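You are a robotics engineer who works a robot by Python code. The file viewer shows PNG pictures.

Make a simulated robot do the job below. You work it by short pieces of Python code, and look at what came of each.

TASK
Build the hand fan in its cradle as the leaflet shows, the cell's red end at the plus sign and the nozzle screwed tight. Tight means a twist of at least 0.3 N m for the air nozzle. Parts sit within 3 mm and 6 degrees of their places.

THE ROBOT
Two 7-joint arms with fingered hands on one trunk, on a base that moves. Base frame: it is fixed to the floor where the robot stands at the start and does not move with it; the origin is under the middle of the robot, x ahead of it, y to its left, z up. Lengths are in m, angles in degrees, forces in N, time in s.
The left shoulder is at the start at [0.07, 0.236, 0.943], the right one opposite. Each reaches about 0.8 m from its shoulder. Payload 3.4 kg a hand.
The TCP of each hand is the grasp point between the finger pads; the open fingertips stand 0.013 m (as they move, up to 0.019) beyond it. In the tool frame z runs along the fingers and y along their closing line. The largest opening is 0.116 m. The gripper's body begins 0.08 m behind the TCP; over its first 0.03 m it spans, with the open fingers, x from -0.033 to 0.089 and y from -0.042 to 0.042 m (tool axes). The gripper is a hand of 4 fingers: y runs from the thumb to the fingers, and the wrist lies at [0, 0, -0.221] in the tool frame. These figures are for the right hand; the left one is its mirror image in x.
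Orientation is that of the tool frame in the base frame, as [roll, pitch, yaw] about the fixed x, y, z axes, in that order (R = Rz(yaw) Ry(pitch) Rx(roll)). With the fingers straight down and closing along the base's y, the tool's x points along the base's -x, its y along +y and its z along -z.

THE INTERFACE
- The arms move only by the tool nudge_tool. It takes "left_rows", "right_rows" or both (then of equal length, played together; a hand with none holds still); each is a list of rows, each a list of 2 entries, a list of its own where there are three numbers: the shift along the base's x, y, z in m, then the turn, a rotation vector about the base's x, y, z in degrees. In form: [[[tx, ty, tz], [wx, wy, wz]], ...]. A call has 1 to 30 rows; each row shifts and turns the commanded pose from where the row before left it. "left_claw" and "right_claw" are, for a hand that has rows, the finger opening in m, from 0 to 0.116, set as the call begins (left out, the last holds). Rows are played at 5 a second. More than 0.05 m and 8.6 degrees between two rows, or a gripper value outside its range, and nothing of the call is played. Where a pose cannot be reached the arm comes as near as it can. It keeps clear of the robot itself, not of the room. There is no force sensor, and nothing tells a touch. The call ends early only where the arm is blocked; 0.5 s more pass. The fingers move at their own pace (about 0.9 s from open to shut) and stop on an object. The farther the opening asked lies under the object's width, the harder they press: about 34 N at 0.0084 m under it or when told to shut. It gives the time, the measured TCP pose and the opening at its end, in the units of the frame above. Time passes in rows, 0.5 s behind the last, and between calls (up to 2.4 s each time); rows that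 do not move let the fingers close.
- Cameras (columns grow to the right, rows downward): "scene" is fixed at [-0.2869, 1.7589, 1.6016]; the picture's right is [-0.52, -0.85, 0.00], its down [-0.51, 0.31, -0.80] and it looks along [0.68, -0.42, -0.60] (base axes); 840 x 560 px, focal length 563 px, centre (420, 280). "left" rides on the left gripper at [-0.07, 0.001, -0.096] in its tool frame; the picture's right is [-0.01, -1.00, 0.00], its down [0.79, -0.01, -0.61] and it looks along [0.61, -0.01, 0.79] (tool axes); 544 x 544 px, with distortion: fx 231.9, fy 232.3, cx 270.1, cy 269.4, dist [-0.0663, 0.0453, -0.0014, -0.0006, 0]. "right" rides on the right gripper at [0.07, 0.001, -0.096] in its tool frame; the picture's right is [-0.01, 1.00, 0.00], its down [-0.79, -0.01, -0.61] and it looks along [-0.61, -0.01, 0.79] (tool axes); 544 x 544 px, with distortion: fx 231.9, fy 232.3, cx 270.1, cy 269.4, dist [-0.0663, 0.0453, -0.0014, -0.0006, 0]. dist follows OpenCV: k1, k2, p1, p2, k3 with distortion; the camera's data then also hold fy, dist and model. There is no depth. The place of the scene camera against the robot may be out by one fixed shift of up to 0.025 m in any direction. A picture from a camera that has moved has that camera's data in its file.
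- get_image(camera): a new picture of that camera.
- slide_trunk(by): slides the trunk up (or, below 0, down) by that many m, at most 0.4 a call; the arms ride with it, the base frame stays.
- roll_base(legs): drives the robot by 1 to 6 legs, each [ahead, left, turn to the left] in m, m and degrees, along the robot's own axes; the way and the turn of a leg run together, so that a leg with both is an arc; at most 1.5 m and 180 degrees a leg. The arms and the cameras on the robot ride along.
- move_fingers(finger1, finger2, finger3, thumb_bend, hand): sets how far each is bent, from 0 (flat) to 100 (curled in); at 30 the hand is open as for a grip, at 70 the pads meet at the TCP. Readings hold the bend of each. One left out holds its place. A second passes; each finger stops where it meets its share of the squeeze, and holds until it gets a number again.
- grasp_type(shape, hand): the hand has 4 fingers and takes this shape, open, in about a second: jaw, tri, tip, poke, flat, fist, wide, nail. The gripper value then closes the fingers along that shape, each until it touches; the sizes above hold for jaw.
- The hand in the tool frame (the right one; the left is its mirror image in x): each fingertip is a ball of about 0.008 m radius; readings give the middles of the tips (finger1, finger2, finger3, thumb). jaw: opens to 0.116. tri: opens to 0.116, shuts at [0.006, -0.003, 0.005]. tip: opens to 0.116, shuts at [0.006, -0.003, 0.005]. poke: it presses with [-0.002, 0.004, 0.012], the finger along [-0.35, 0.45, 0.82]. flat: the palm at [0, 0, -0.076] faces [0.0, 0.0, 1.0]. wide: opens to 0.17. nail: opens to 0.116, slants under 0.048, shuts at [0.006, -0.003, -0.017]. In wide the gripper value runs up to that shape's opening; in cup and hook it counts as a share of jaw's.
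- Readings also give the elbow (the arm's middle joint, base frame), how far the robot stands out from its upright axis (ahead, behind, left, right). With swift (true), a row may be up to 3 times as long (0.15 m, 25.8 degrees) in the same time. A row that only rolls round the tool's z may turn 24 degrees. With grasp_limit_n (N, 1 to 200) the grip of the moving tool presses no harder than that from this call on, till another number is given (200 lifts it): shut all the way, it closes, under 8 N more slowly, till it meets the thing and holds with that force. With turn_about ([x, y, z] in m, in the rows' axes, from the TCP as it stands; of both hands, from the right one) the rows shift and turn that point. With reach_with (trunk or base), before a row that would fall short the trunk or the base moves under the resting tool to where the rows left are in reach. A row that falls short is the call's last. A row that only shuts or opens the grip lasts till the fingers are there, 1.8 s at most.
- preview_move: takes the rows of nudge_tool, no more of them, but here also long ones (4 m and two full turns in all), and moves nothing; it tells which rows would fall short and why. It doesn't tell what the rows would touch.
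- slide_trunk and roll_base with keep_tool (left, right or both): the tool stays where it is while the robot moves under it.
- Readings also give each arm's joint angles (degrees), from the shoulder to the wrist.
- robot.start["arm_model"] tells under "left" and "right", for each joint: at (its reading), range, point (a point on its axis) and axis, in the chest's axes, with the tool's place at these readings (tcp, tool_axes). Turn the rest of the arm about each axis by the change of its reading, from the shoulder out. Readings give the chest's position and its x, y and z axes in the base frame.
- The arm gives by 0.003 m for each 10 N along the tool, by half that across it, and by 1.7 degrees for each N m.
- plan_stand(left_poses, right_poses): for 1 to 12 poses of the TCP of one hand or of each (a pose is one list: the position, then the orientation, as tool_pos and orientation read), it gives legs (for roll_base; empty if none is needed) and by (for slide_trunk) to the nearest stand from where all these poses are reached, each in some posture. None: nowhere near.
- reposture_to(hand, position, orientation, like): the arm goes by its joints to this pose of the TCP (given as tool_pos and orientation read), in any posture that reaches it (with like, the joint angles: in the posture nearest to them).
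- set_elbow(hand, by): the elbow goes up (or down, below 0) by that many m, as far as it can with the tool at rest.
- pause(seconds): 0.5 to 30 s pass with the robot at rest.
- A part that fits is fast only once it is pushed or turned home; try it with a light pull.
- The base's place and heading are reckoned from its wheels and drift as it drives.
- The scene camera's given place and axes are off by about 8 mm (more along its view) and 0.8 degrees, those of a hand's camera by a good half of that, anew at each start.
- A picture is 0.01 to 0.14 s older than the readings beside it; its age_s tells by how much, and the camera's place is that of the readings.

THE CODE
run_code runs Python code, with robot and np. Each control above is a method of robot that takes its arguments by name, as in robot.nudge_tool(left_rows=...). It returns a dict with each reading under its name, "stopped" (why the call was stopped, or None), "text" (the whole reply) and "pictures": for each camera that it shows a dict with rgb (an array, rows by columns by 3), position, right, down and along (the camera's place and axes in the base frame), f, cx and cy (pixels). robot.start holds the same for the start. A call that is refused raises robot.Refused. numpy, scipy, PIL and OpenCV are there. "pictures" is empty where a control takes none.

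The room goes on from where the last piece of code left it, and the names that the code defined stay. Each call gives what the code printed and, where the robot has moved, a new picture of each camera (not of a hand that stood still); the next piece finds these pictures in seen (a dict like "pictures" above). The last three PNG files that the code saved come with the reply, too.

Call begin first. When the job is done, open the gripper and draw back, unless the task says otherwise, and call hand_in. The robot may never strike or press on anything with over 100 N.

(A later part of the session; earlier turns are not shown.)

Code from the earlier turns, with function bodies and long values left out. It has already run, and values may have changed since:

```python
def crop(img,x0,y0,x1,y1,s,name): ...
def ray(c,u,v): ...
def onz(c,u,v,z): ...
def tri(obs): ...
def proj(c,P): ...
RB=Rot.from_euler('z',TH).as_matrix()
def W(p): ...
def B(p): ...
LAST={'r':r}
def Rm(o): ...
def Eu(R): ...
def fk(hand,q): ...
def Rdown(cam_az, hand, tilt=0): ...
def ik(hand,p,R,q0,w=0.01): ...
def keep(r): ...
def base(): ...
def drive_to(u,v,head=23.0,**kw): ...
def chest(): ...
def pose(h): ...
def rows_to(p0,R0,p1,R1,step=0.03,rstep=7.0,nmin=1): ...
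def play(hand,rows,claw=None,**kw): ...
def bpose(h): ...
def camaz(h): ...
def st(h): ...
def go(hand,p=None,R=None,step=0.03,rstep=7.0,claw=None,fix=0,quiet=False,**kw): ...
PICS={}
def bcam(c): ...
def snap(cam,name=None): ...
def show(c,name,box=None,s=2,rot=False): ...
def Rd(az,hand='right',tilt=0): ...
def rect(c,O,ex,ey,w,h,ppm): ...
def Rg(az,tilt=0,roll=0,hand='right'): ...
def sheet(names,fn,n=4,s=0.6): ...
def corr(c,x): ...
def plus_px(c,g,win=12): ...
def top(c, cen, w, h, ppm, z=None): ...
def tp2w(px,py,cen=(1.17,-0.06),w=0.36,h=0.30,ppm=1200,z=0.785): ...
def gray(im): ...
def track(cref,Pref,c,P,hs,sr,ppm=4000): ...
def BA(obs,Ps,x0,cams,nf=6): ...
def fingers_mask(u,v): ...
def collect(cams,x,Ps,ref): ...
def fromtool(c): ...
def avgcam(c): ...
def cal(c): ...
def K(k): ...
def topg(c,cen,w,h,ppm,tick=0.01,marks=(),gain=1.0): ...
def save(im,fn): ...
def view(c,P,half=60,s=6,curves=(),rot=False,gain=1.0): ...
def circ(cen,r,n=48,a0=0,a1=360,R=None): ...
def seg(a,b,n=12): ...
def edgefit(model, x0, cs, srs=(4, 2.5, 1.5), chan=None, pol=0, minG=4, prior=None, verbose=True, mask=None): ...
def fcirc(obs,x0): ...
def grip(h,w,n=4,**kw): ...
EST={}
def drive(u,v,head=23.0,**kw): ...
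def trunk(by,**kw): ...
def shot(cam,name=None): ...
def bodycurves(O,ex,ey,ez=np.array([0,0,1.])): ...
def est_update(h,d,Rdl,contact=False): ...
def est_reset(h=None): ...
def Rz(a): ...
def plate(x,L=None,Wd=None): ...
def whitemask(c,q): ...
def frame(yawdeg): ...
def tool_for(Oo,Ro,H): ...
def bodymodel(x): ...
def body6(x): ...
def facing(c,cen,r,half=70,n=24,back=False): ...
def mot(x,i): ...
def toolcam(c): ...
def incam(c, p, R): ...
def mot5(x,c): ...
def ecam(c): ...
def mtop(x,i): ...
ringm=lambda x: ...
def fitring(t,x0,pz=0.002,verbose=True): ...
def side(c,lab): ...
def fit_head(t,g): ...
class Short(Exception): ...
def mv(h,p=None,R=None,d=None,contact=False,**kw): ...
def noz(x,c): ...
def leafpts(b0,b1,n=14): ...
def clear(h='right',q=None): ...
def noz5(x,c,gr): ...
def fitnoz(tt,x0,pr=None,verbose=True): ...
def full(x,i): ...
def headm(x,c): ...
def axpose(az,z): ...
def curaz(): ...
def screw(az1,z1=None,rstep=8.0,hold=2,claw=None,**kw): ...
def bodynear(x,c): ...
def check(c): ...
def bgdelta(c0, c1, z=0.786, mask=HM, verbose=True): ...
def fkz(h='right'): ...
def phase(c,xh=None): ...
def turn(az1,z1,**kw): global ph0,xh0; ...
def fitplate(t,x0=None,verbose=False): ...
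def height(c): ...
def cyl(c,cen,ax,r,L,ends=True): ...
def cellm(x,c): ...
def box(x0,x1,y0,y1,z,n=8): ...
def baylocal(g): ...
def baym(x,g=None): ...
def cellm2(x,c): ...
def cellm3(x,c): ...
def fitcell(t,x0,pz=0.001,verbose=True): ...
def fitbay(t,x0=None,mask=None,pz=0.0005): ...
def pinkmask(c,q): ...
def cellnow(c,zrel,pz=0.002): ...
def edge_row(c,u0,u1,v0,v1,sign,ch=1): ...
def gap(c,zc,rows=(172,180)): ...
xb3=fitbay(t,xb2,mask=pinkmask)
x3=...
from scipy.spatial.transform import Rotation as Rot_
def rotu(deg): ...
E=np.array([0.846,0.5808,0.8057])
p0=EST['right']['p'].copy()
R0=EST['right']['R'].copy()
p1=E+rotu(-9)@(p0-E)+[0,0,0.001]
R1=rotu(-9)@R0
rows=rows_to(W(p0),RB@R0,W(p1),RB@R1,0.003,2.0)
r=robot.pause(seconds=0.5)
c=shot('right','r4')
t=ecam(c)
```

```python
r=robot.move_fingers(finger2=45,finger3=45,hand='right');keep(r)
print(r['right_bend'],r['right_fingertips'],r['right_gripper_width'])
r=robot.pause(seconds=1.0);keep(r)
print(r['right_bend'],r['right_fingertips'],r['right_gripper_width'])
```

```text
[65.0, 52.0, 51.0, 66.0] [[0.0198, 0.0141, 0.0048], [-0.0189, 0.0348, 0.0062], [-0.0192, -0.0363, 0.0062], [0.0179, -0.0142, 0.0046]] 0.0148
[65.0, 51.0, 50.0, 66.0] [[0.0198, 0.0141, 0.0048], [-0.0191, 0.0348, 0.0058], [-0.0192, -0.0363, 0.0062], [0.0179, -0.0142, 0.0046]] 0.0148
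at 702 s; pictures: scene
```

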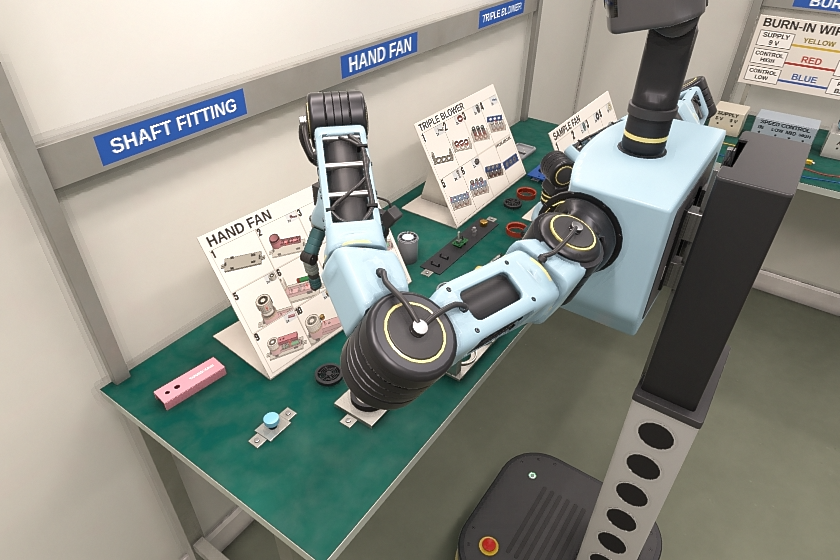

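```python
mv('right',p1,R1,step=0.003,rstep=2.0,hold=2,contact=True)
clear()
c=shot('right','r5');t=ecam(c);print(c['tips'])
xb5=fitbay(t,xb3,mask=pinkmask)
cg=E+rotu(-9)@(x3[:3]-E)+[0,0,0.001]
x5=edgefit(lambda x,i:cellm3(x,t),np.r_[cg,x3[3],0.06],[t],srs=(3,2,1.5),minG=8,prior=lambda x:np.array([(x[2]-cg[2])/0.0005,(x[4]-0.06)/0.03]))
save(view(t,np.array([0.847,0.55,0.80]),130,3,curves=cellm3(x5,t)+baym(xb5)),'a.png')
save(view(t,np.array([0.847,0.515,0.805]),45,9),'b.png')
```

```text
right est [845.7 573.6 819. ] az 269.4 inn [ 1.1  0.3 -0.3] [-0.2 -0.1  0.2] w 0.0148 q [47, 85, -83, 135, 55, -76, -123]
  clear: upper 239(SF), fore 147(SF), hand 126(SF), cam 83(SF) elbow [0.667 0.394 1.164]
[[ 0.0198  0.0141  0.0048]
 [-0.0191  0.0348  0.0058]
 [-0.0192 -0.0363  0.0062]
 [ 0.0179 -0.0142  0.0046]]
fit [ 0.8453  0.6639  0.7889 -0.0142] n 72 mad 0.12
fit [ 0.8446  0.5467  0.8151 -0.026   0.0751] n 67 mad 0.25
at 703 s; pictures: scene, right, a.png, b.png
```

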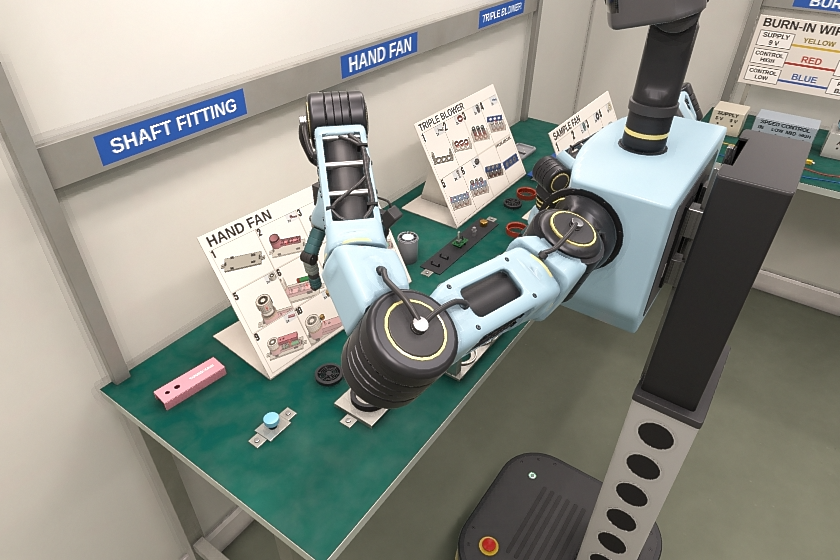

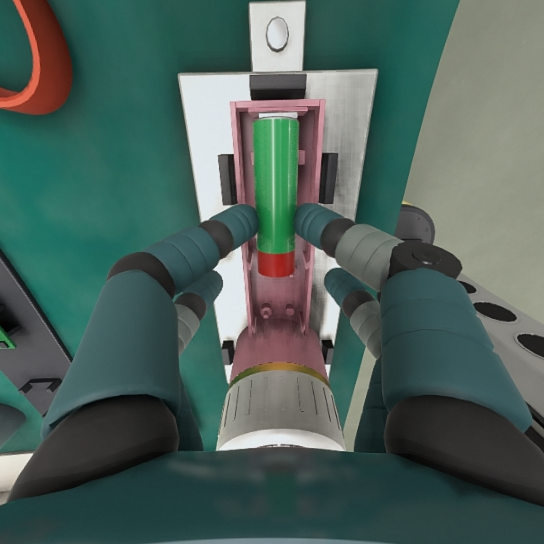

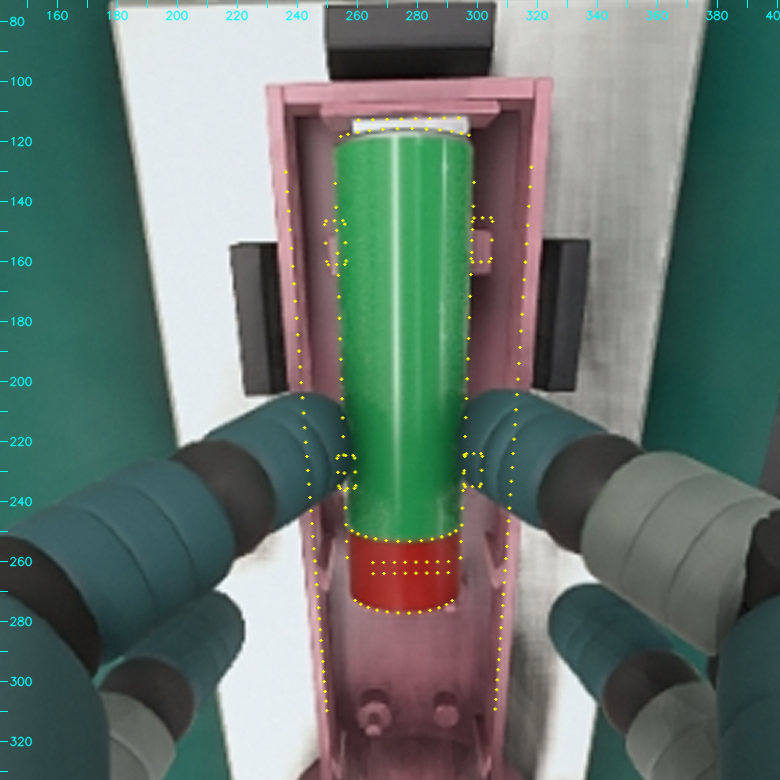

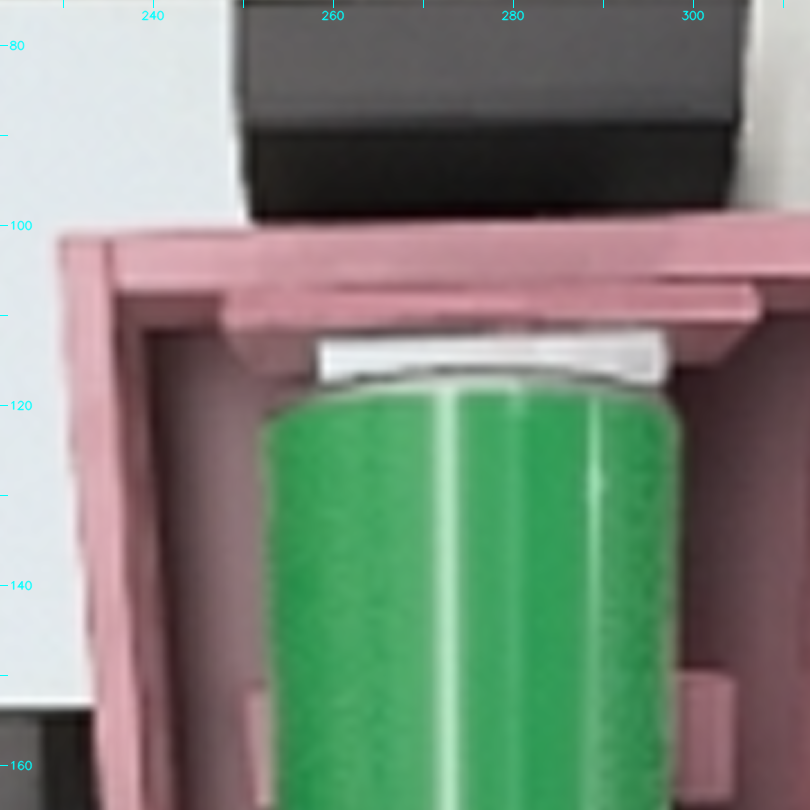

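```python
c5=c
mv('right',d=[-0.0008,-0.0024,0],step=0.0012,hold=2,contact=True)
c=shot('right','r6');t=ecam(c);print(c['tips'])
bgdelta(c5,c)
xb6=fitbay(t,xb5,mask=pinkmask)
cg=x5[:3]+[-0.0008,-0.0024,0]
x6=edgefit(lambda x,i:cellm3(x,t),np.r_[cg,x5[3],0.07],[t],srs=(3,2,1.5),minG=8,prior=lambda x:np.array([(x[2]-cg[2])/0.0005,(x[4]-0.07)/0.03]))
save(view(t,np.array([0.847,0.55,0.80]),130,3,curves=cellm3(x6,t)+baym(xb6)),'a.png')
save(view(t,(276,120),45,9),'b.png')
```

```text
right est [844.9 571.2 819. ] az 269.4 inn [ 0.5 -0.8 -1.4] [-0.2 -0.1  0.2] w 0.0148 q [47, 86, -84, 135, 55, -75, -123]
[[ 0.0198  0.0141  0.0048]
 [-0.0191  0.0348  0.0058]
 [-0.0192 -0.0363  0.0062]
 [ 0.0179 -0.0142  0.0046]]
  bg: d(mm) [-0.99  0.36 -1.43] dyaw 0.00 n 47 mad 0.37
fit [ 0.8464  0.6645  0.7898 -0.0183] n 71 mad 0.16
fit [ 0.8438  0.5444  0.815  -0.0209  0.0693] n 66 mad 0.23
at 704 s; pictures: scene, a.png, b.png
```

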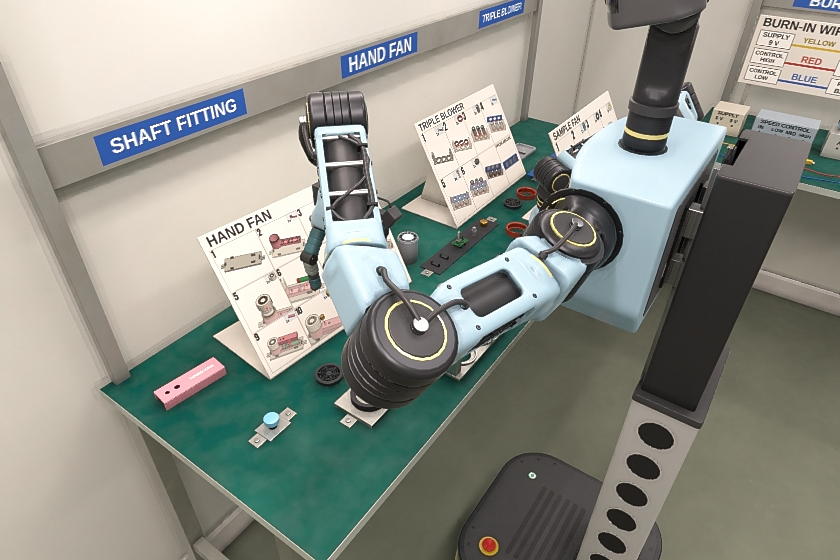

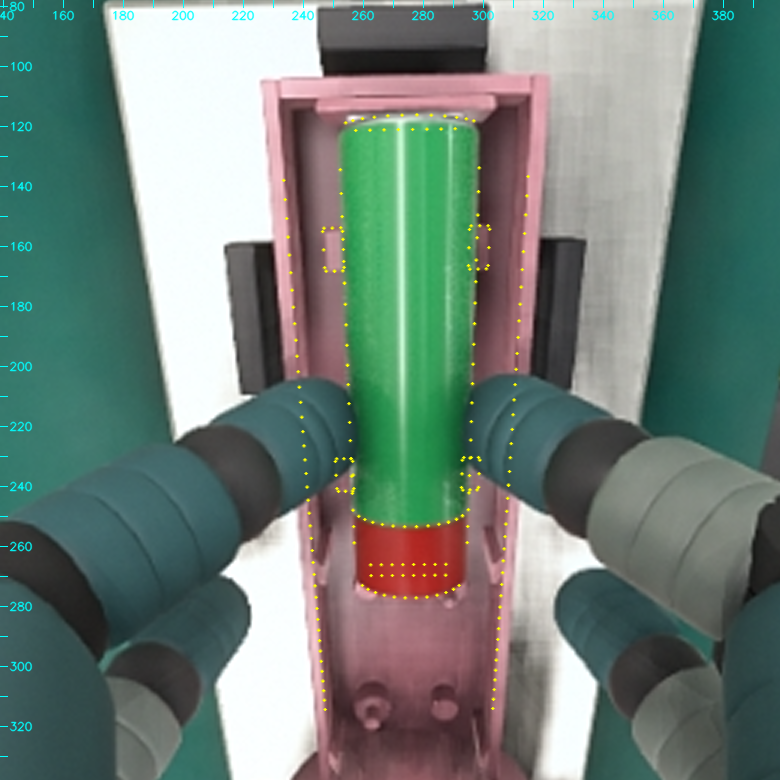

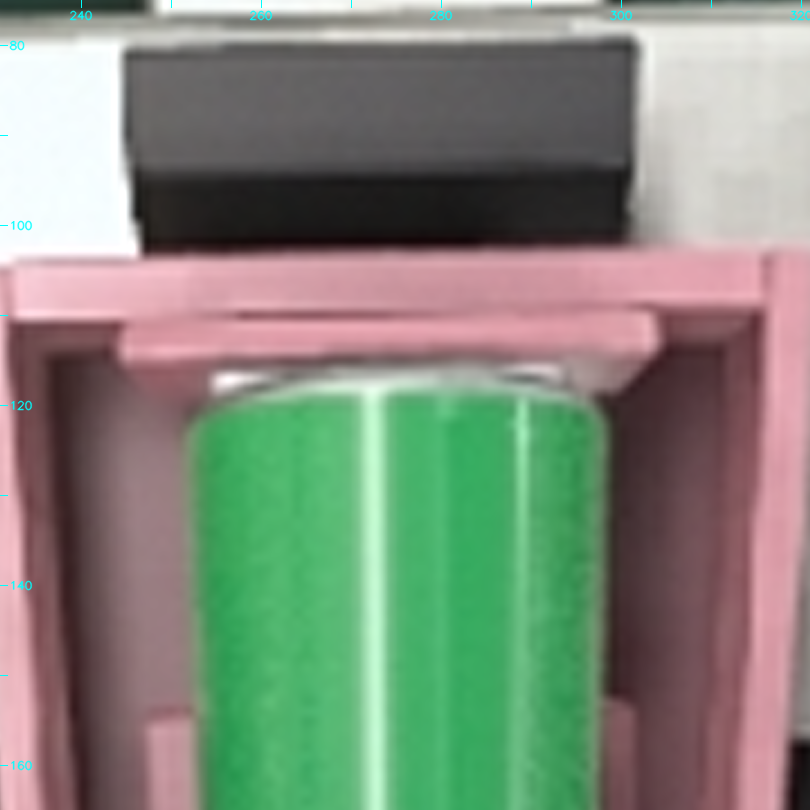

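```python
c6=c
mv('right',d=[0.0005,-0.0004,-0.004],step=0.001,hold=2,contact=True)
c=shot('right','r7');t=ecam(c);print(c['tips'])
bgdelta(c6,c)
xb7=fitbay(t,xb6,mask=pinkmask)
cg=x6[:3]+[0.0005,-0.0004,-0.004]
x7=edgefit(lambda x,i:cellm3(x,t),np.r_[cg,x6[3],0.07],[t],srs=(3,2,1.5),minG=8,prior=lambda x:np.array([(x[2]-cg[2])/0.0005,(x[4]-0.07)/0.03]))
save(view(t,np.array([0.847,0.55,0.80]),130,3,curves=cellm3(x7,t)+baym(xb7)),'a.png')
save(view(t,(276,120),45,9),'b.png')
```

```text
right est [845.4 570.8 815. ] az 269.4 inn [ 1.2 -0.1 -0.4] [-0.2 -0.1  0.2] w 0.0148 q [47, 86, -84, 135, 55, -75, -123]
[[ 0.0198  0.0141  0.0048]
 [-0.0191  0.0348  0.0058]
 [-0.0192 -0.0363  0.0062]
 [ 0.0179 -0.0142  0.0046]]
  bg: d(mm) [0.53 0.03 0.93] dyaw 0.01 n 44 mad 0.17
fit [ 0.8457  0.6639  0.7891 -0.0178] n 69 mad 0.08
fit [ 0.8443  0.544   0.811  -0.0251  0.0703] n 62 mad 0.24
at 706 s; pictures: scene, right, a.png, b.png
```

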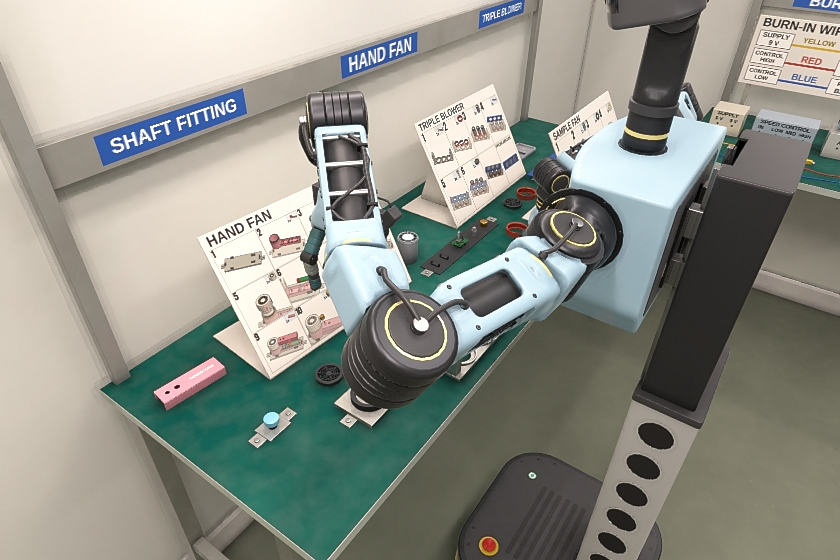

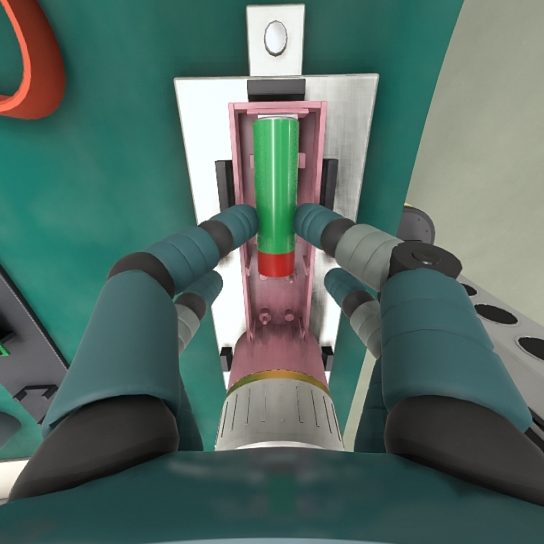

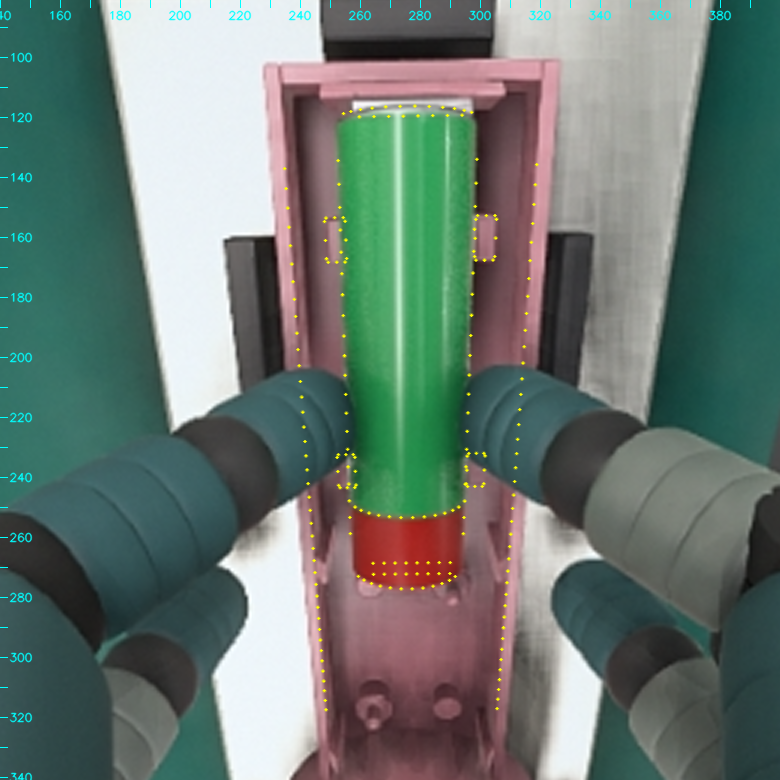

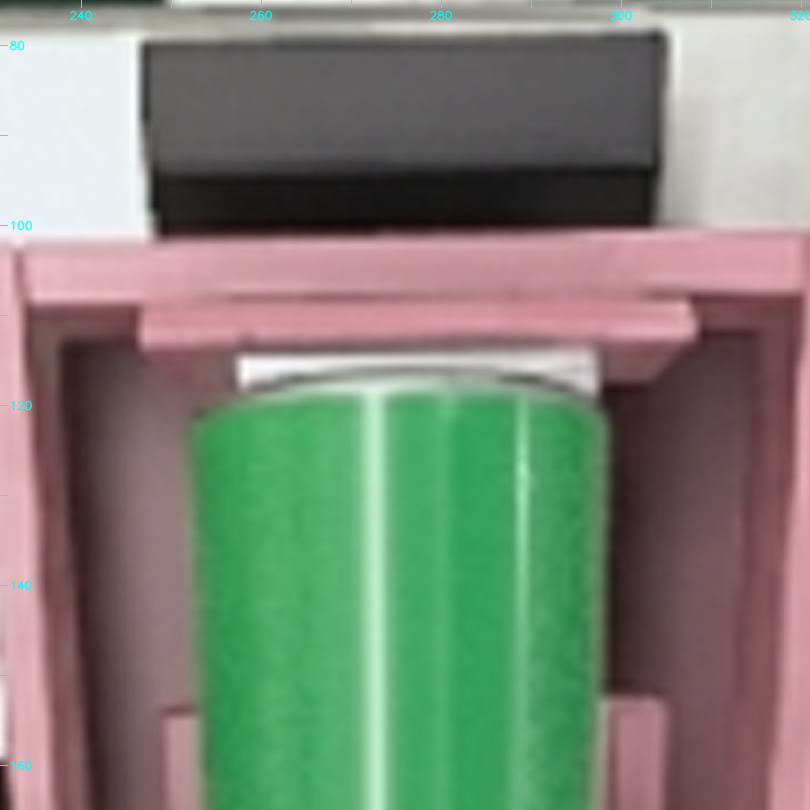

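```python
c7=c
p0=EST['right']['p'].copy();R0=EST['right']['R'].copy()
G=p0+R0@np.array([0.019,0,0.0047])
mv('right',G+rotu(-3)@(p0-G)+[-0.0004,0.0,-0.003],rotu(-3)@R0,step=0.001,rstep=1.0,hold=2,contact=True)
c=shot('right','r8');t=ecam(c)
bgdelta(c7,c)
save(view(t,np.array([0.847,0.55,0.80]),130,3),'a.png')
r=grip('right',0.030,6)
c=shot('right','r9');t=ecam(c);print(c['tips'])
save(view(t,np.array([0.847,0.55,0.80]),130,3),'b.png')
```

```text
right est [845.  570.9 811. ] az 269.4 inn [1.5 0.1 0.1] [-0.1 -0.1  0.1] w 0.0142 q [46, 83, -84, 135, 52, -78, -120]
  bg: d(mm) [0.01 0.29 1.02] dyaw -0.04 n 49 mad 0.46
[[ 0.0193  0.017   0.0045]
 [-0.019   0.0274  0.007 ]
 [-0.019  -0.0246  0.0073]
 [ 0.0174 -0.0145  0.0049]]
at 710 s; pictures: scene, right, a.png, b.png
```

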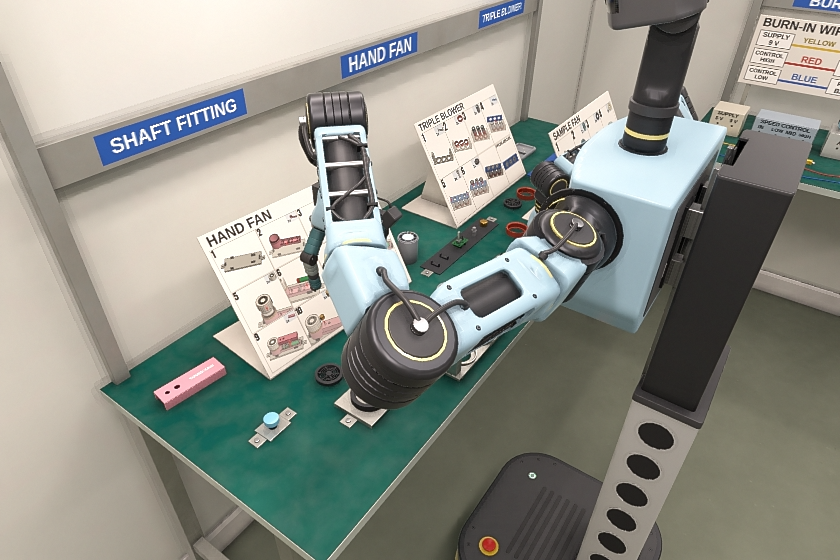

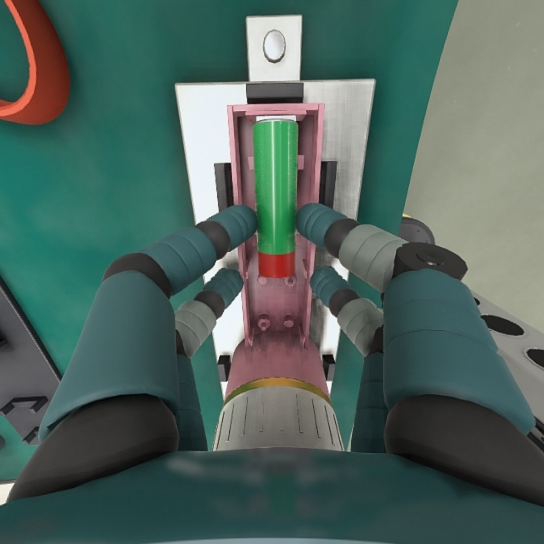

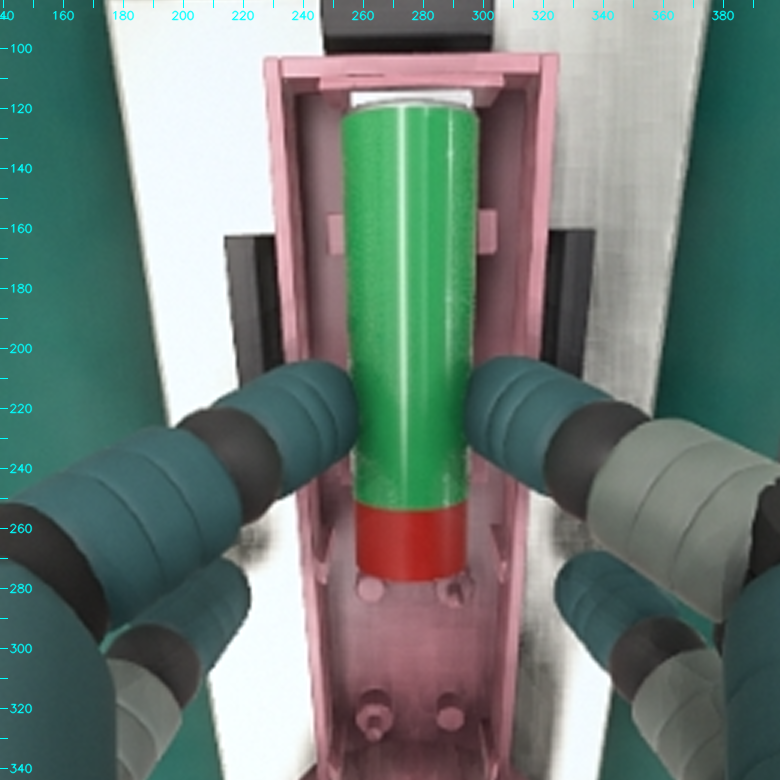

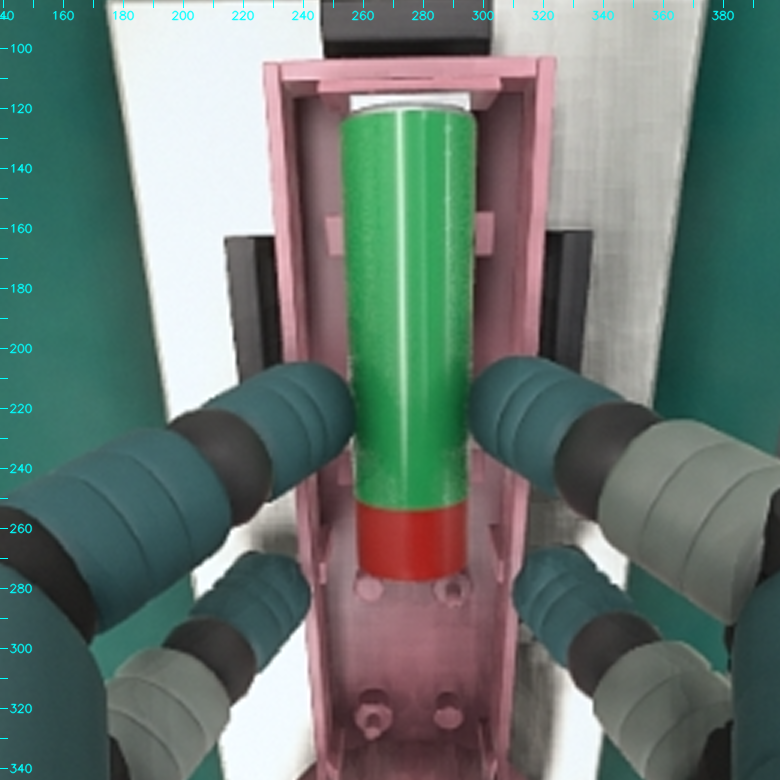

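```python
r=grip('right',0.060,7)
c=shot('right','r10');t=ecam(c);print(c['tips'])
save(view(t,np.array([0.847,0.55,0.80]),130,3),'b.png')
```

```text
[[ 0.0187  0.0376  0.0041]
 [-0.0195  0.0382  0.0057]
 [-0.0191 -0.0378  0.0052]
 [ 0.0183 -0.0373  0.0051]]
at 714 s; pictures: scene, right, b.png
```

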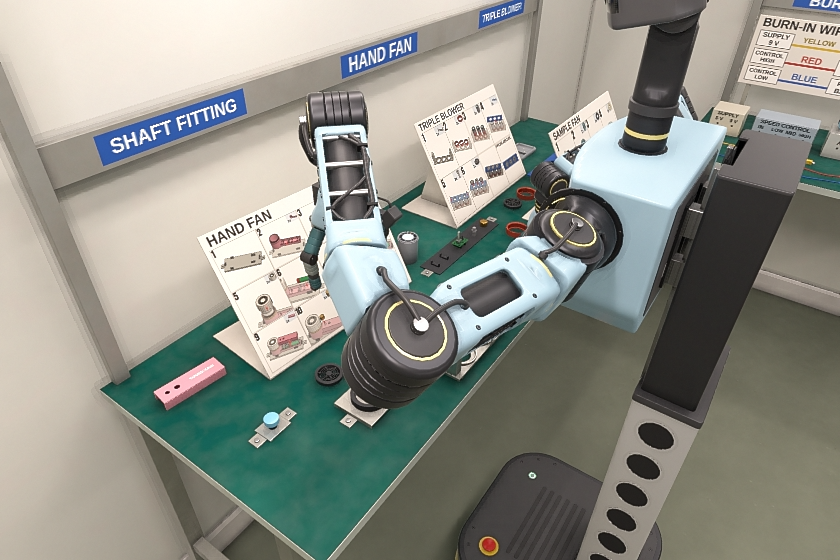

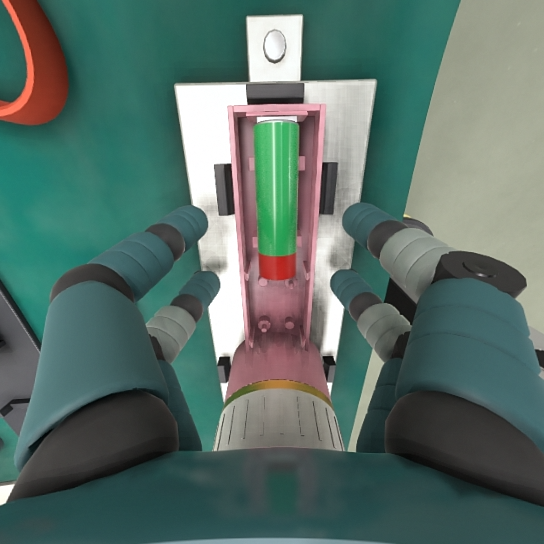

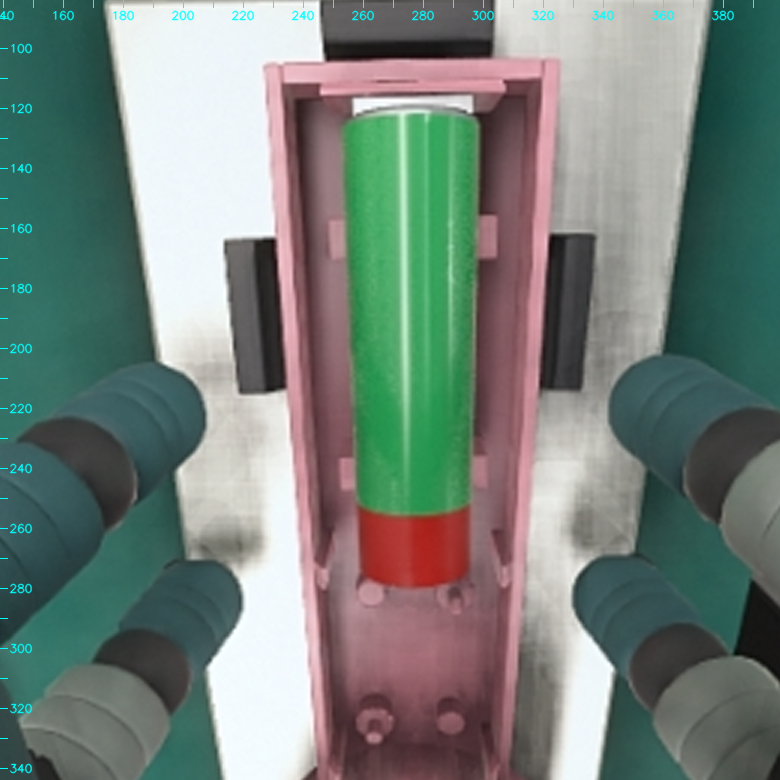

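```python
est_reset('right')
mv('right',d=[0,-0.005,0.04],step=0.02)
mv('right',np.array([0.850,0.555,0.875]),Rd(269))
mv('right',np.array([0.856,0.550,0.870]),Rd(180),claw=0.08)
mv('right',np.array([0.875,0.550,0.845]),Rd(180),hold=3)
c=shot('right','r11');t=ecam(c);clear()
save(view(t,np.array([0.847,0.55,0.80]),110,4),'b.png')
```

```text
right est [846.4 565.8 851.4] az 269.6 inn [ 0.4  0.9 -0.9] [-0.  0. -0.] w 0.0602 q [50, 88, -80, 139, 58, -82, -123]
right est [850.1 555.3 875. ] az 269.1 inn [0.2 0.9 0.1] [0.2 0.1 0.1] w 0.0602 q [57, 100, -82, 137, 76, -70, -139]
right est [855.2 550.  870.2] az 180.0 inn [-1.7  0.   0.5] [-0.   0.3  0. ] w 0.0801 q [55, 99, -80, 135, 76, -70, -50]
right est [874.4 549.6 845.1] az 180.0 inn [-1.8 -1.1  0.3] [-0.  -0.3 -0.1] w 0.0801 q [53, 93, -81, 130, 72, -68, -50]
  clear: upper 273(SF), fore 104(SF), hand 89(SF), cam 134(SF) elbow [0.641 0.389 1.187]
at 720 s; pictures: scene, right, b.png
```

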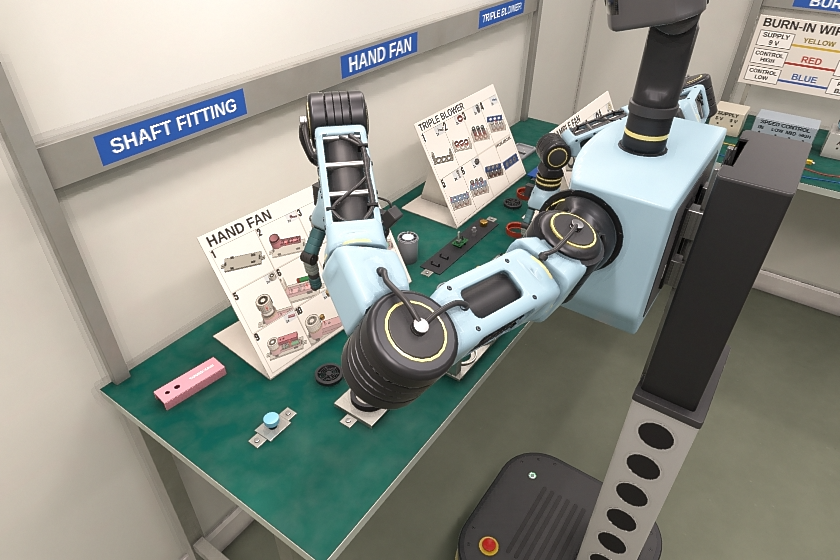

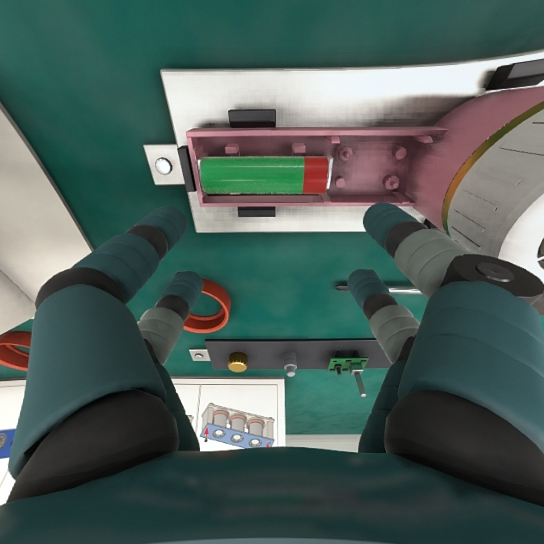

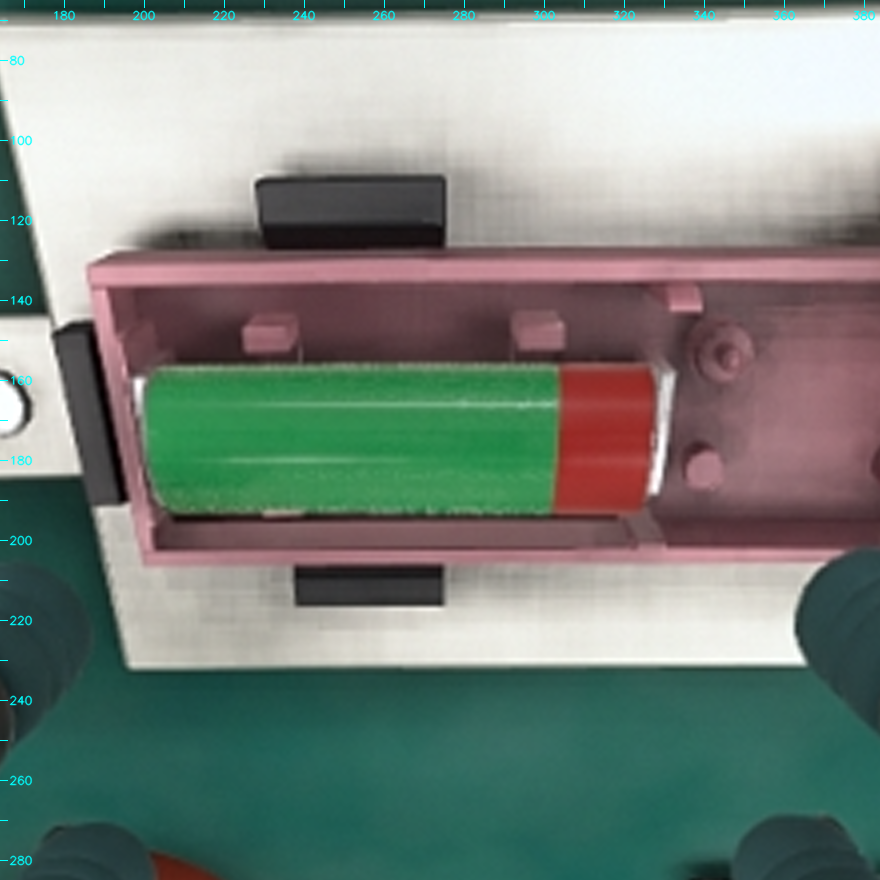

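```python
xb11=fitbay(t,xb7,mask=pinkmask)
Rb=frame(np.degrees(xb11[3]))
g=np.r_[xb11[:3]+Rb@np.array([0.1186,0,0.018]),xb11[3],0]
x11=edgefit(lambda x,i:cellm3(x,t),g,[t],srs=(5,3,2,1.5),minG=8,prior=lambda x:np.array([(Rb.T@(x[:3]-xb11[:3]))[1]/0.0001,(x[3]-xb11[3])/0.002]))
print('cell in body',Rb.T@(x11[:3]-xb11[:3])*1000,np.degrees(x11[4]))
save(view(t,np.array([0.847,0.55,0.80]),110,4,curves=cellm3(x11,t)+baym(xb11)),'b.png')
```

```text
fit [ 0.8459  0.6637  0.7888 -0.0143] n 112 mad 0.21
fit [ 0.8437  0.5446  0.8106 -0.0143  0.0202] n 74 mad 0.12
cell in body [119.0422  -0.5214  21.846 ] 1.1566515584427493
at 720 s; pictures: b.png
```

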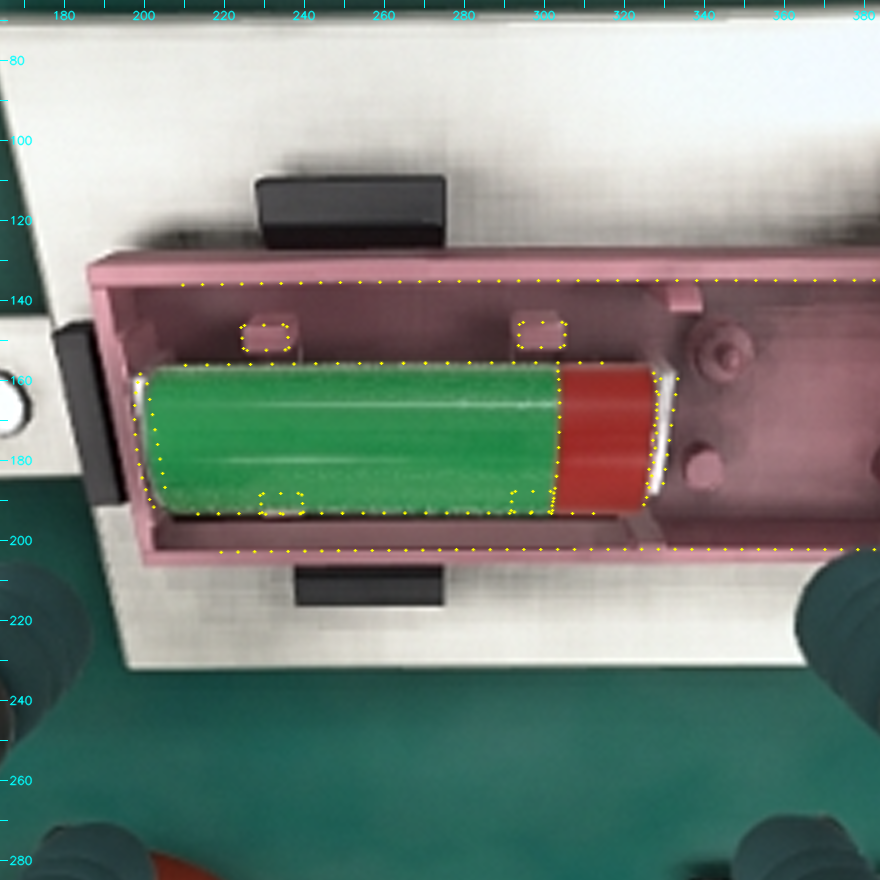

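```python
mv('right',np.array([0.850,0.548,0.875]),Rd(180))
mv('right',np.array([0.8445,0.5450,0.865]),Rd(269.2),claw=0.0,grasp_limit_n=30)
mv('right',np.array([0.8445,0.5450,0.838]),Rd(269.2),step=0.01,hold=3)
c=shot('right','r12');t=ecam(c);print(c['tips']);clear()
xb12=fitbay(t,xb11,mask=pinkmask)
Rb=frame(np.degrees(xb12[3]));print(Rb.T@(c['ep']-xb12[:3])*1000)
save(view(t,np.array([0.847,0.55,0.80]),130,3,curves=baym(xb12)),'b.png')
```

```text
right est [850.3 548.4 874.8] az 180.0 inn [ 1.3  1.5 -0.8] [-0.1 -0.5 -0. ] w 0.0801 q [54, 100, -79, 137, 76, -69, -50]
right est [844.5 545.1 864.3] az 269.3 inn [-0.   0.3 -1.7] [0.2 0.1 0.1] w 0.0 q [49, 101, -76, 137, 76, -67, -140]
right est [844.3 545.2 837.8] az 269.2 inn [-0.8  0.7 -0.8] [0.3 0.2 0. ] w 0.0 q [46, 98, -78, 134, 71, -64, -139]
[[ 0.0191  0.0065  0.0042]
 [-0.0192  0.0059  0.0037]
 [-0.0193 -0.0033  0.0045]
 [ 0.0178 -0.0033  0.0034]]
  clear: upper 295(SF), fore 111(SF), hand 87(SF), cam 44(SF) elbow [0.622 0.39  1.2  ]
fit [ 0.8461  0.6631  0.7888 -0.0144] n 45 mad 0.30
[117.8553  -0.1801  48.9563]
at 725 s; pictures: scene, right, b.png
```

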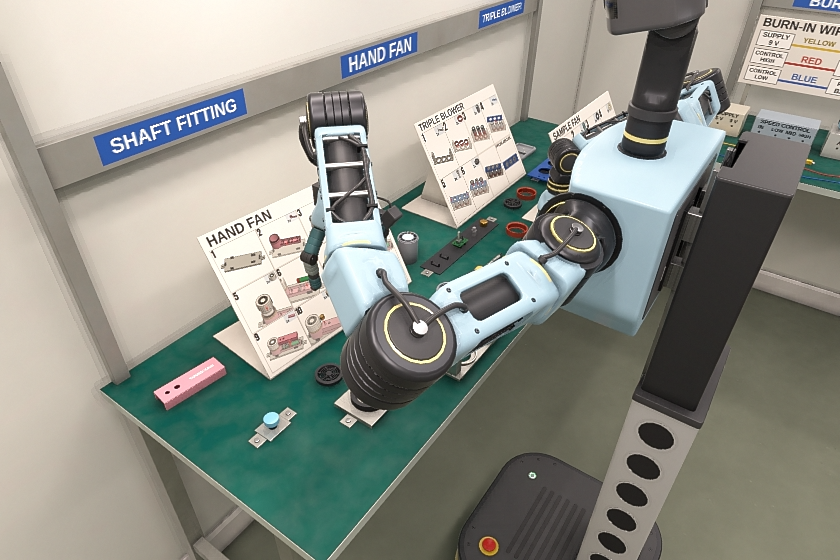

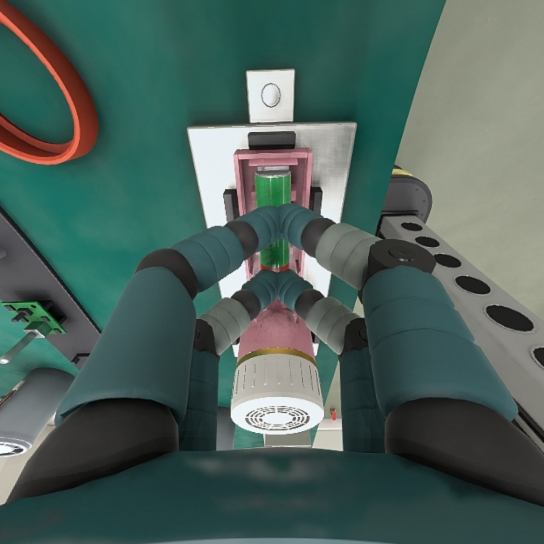

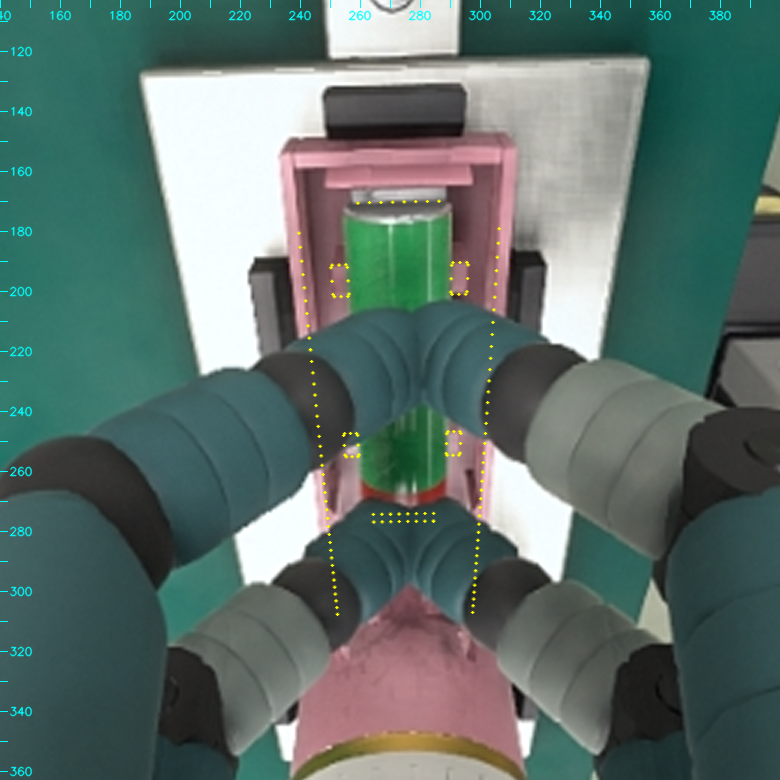

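```python
mv('right',d=[0.0013,-0.0003,-0.005],hold=1)
c0=shot('right')
for k in range(4):
    mv('right',d=[0,0,-0.004],step=0.002,hold=1,contact=True)
    c=shot('right');bgdelta(c0,c);print(c['tips'][:,2].round(4),c['tips'][:,1].round(4))
PICS['r13']=c;t=ecam(c)
save(view(t,np.array([0.847,0.55,0.80]),130,3),'b.png')
```

```text
right est [845.5 544.8 832.7] az 269.2 inn [-0.2 -0.4 -0.1] [0.3 0.3 0. ] w 0.0 q [46, 98, -78, 133, 71, -63, -139]
right est [845.5 544.8 828.7] az 269.2 inn [ 0.8 -0.2  0.7] [0.3 0.1 0. ] w 0.0 q [46, 97, -79, 133, 70, -63, -139]
  bg: d(mm) [0.27 0.13 0.56] dyaw 0.02 n 28 mad 0.11
[0.0037 0.0043 0.0053 0.0031] [ 0.0068  0.0058 -0.0038 -0.0035]
right est [845.5 544.8 824.7] az 269.2 inn [1.  0.4 3.2] [ 0.3 -0.   0. ] w 0.0 q [46, 97, -79, 133, 70, -63, -138]
  bg: d(mm) [0.58 0.11 2.67] dyaw 0.07 n 27 mad 0.13
[0.0056 0.0048 0.0053 0.0047] [ 0.009   0.0065 -0.0038 -0.0034]
right est [845.5 544.8 820.7] az 269.2 inn [1.7 1.  2.5] [ 0.3 -0.   0. ] w 0.0 q [45, 96, -79, 132, 70, -62, -138]
  bg: d(mm) [1.3  0.25 1.95] dyaw 0.06 n 27 mad 0.18
[0.0056 0.0048 0.0053 0.0047] [ 0.009   0.0065 -0.0038 -0.0034]
right est [845.5 544.8 816.7] az 269.2 inn [1.5 2.2 5.4] [-0.  -0.2 -0.2] w 0.0 q [45, 96, -79, 132, 69, -62, -138]
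  bg: d(mm) [1.41 0.41 4.67] dyaw 0.07 n 25 mad 0.14
[0.0056 0.0048 0.0053 0.0047] [ 0.009   0.0065 -0.0038 -0.0034]
at 730 s; pictures: scene, right, b.png
```

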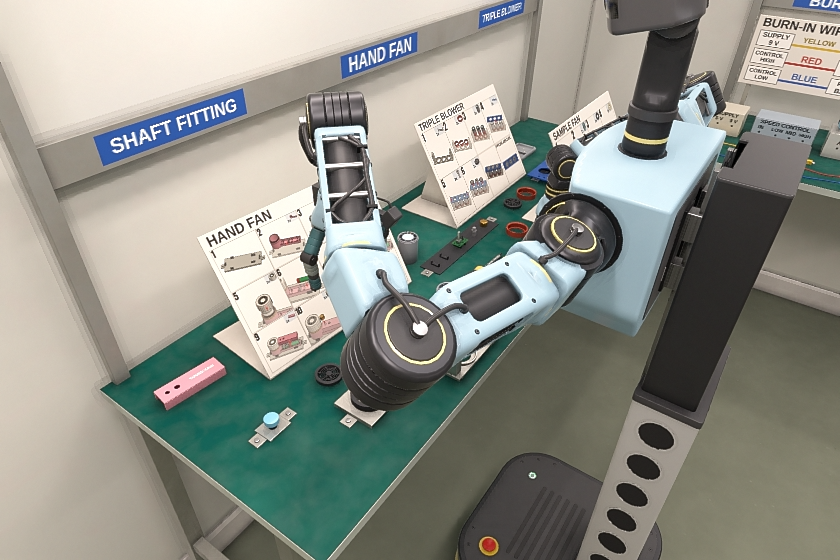

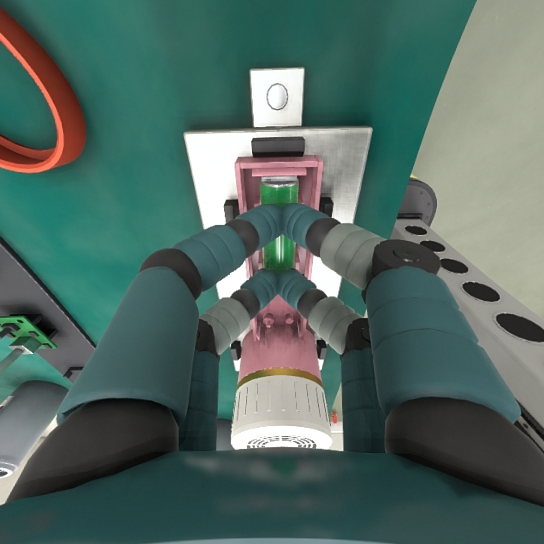

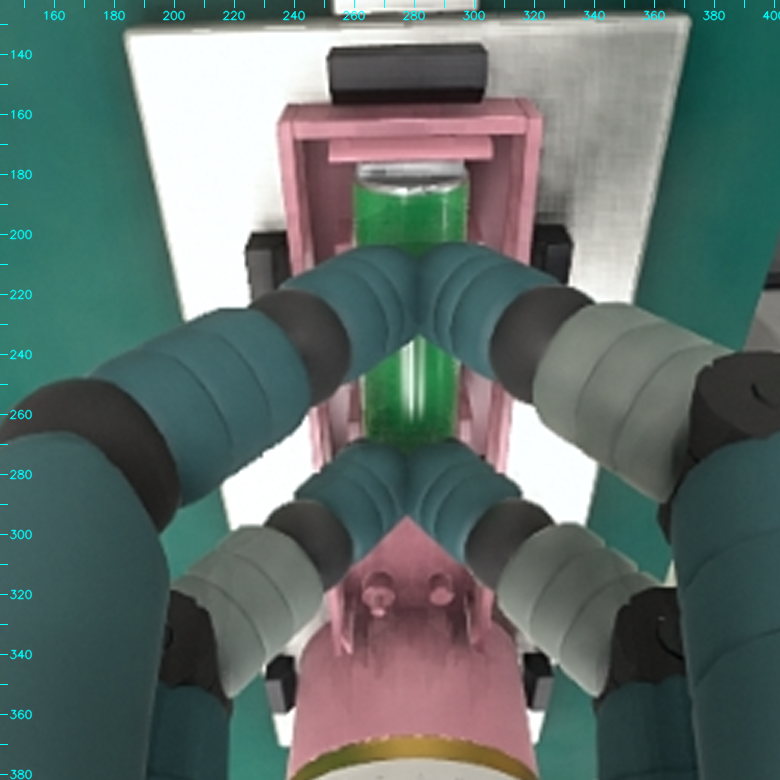

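```python
mv('right',d=[0,0,-0.003],step=0.0015,hold=1,contact=True)
c=shot('right');bgdelta(c0,c);print(c['tips'][:,2].round(4),c['tips'][:,1].round(4))
mv('right',d=[0,0,0.025],step=0.008,contact=True);est_reset('right')
mv('right',np.array([0.850,0.552,0.875]),Rd(269))
mv('right',np.array([0.856,0.550,0.870]),Rd(180),claw=0.08)
mv('right',np.array([0.875,0.550,0.845]),Rd(180),hold=3)
c=shot('right','r14');t=ecam(c)
xb14=fitbay(t,xb11,mask=pinkmask)
Rb=frame(np.degrees(xb14[3]))
g=np.r_[xb14[:3]+Rb@np.array([0.1186,0,0.013]),xb14[3],0]
x14=edgefit(lambda x,i:cellm3(x,t),g,[t],srs=(5,3,2,1.5),minG=8,prior=lambda x:np.array([(Rb.T@(x[:3]-xb14[:3]))[1]/0.0001,(x[3]-xb14[3])/0.002]))
print('cell in body',Rb.T@(x14[:3]-xb14[:3])*1000,np.degrees(x14[4]))
save(view(t,np.array([0.847,0.55,0.80]),110,4,curves=cellm3(x14,t)+baym(xb14)),'b.png')
```

```text
right est [845.5 544.8 813.7] az 269.2 inn [1.6 2.4 8.2] [-0.1 -0.3 -0.2] w 0.0 q [45, 96, -79, 132, 69, -62, -138]
  bg: d(mm) [1.57 0.48 7.56] dyaw -0.19 n 19 mad 0.16
[0.0056 0.0048 0.0053 0.0047] [ 0.009   0.0065 -0.0038 -0.0034]
right est [845.5 544.8 838.7] az 269.2 inn [0.7 1.2 0.8] [ 0.2  0.1 -0.6] w 0.0 q [46, 98, -77, 134, 72, -64, -138]
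right est [850.5 551.5 874.4] az 269.0 inn [ 1.  -1.  -1.1] [0.  0.  0.2] w 0.0 q [49, 101, -73, 137, 77, -69, -139]
right est [856.7 549.9 870. ] az 180.1 inn [ 1.4 -0.1  0. ] [-0.2  0.1  0.2] w 0.0796 q [47, 99, -72, 135, 77, -69, -50]
right est [875.1 550.2 845. ] az 180.0 inn [0.3 0.5 0.1] [-0.2  0.3  0.4] w 0.0796 q [46, 93, -72, 130, 74, -69, -50]
fit [ 0.8476  0.6638  0.788  -0.0201] n 111 mad 0.08
fit [ 0.8447  0.545   0.8031 -0.0203  0.0178] n 70 mad 0.19
cell in body [118.7827  -0.5345  15.1474] 1.0200311014120154
at 737 s; pictures: scene, right, b.png
```

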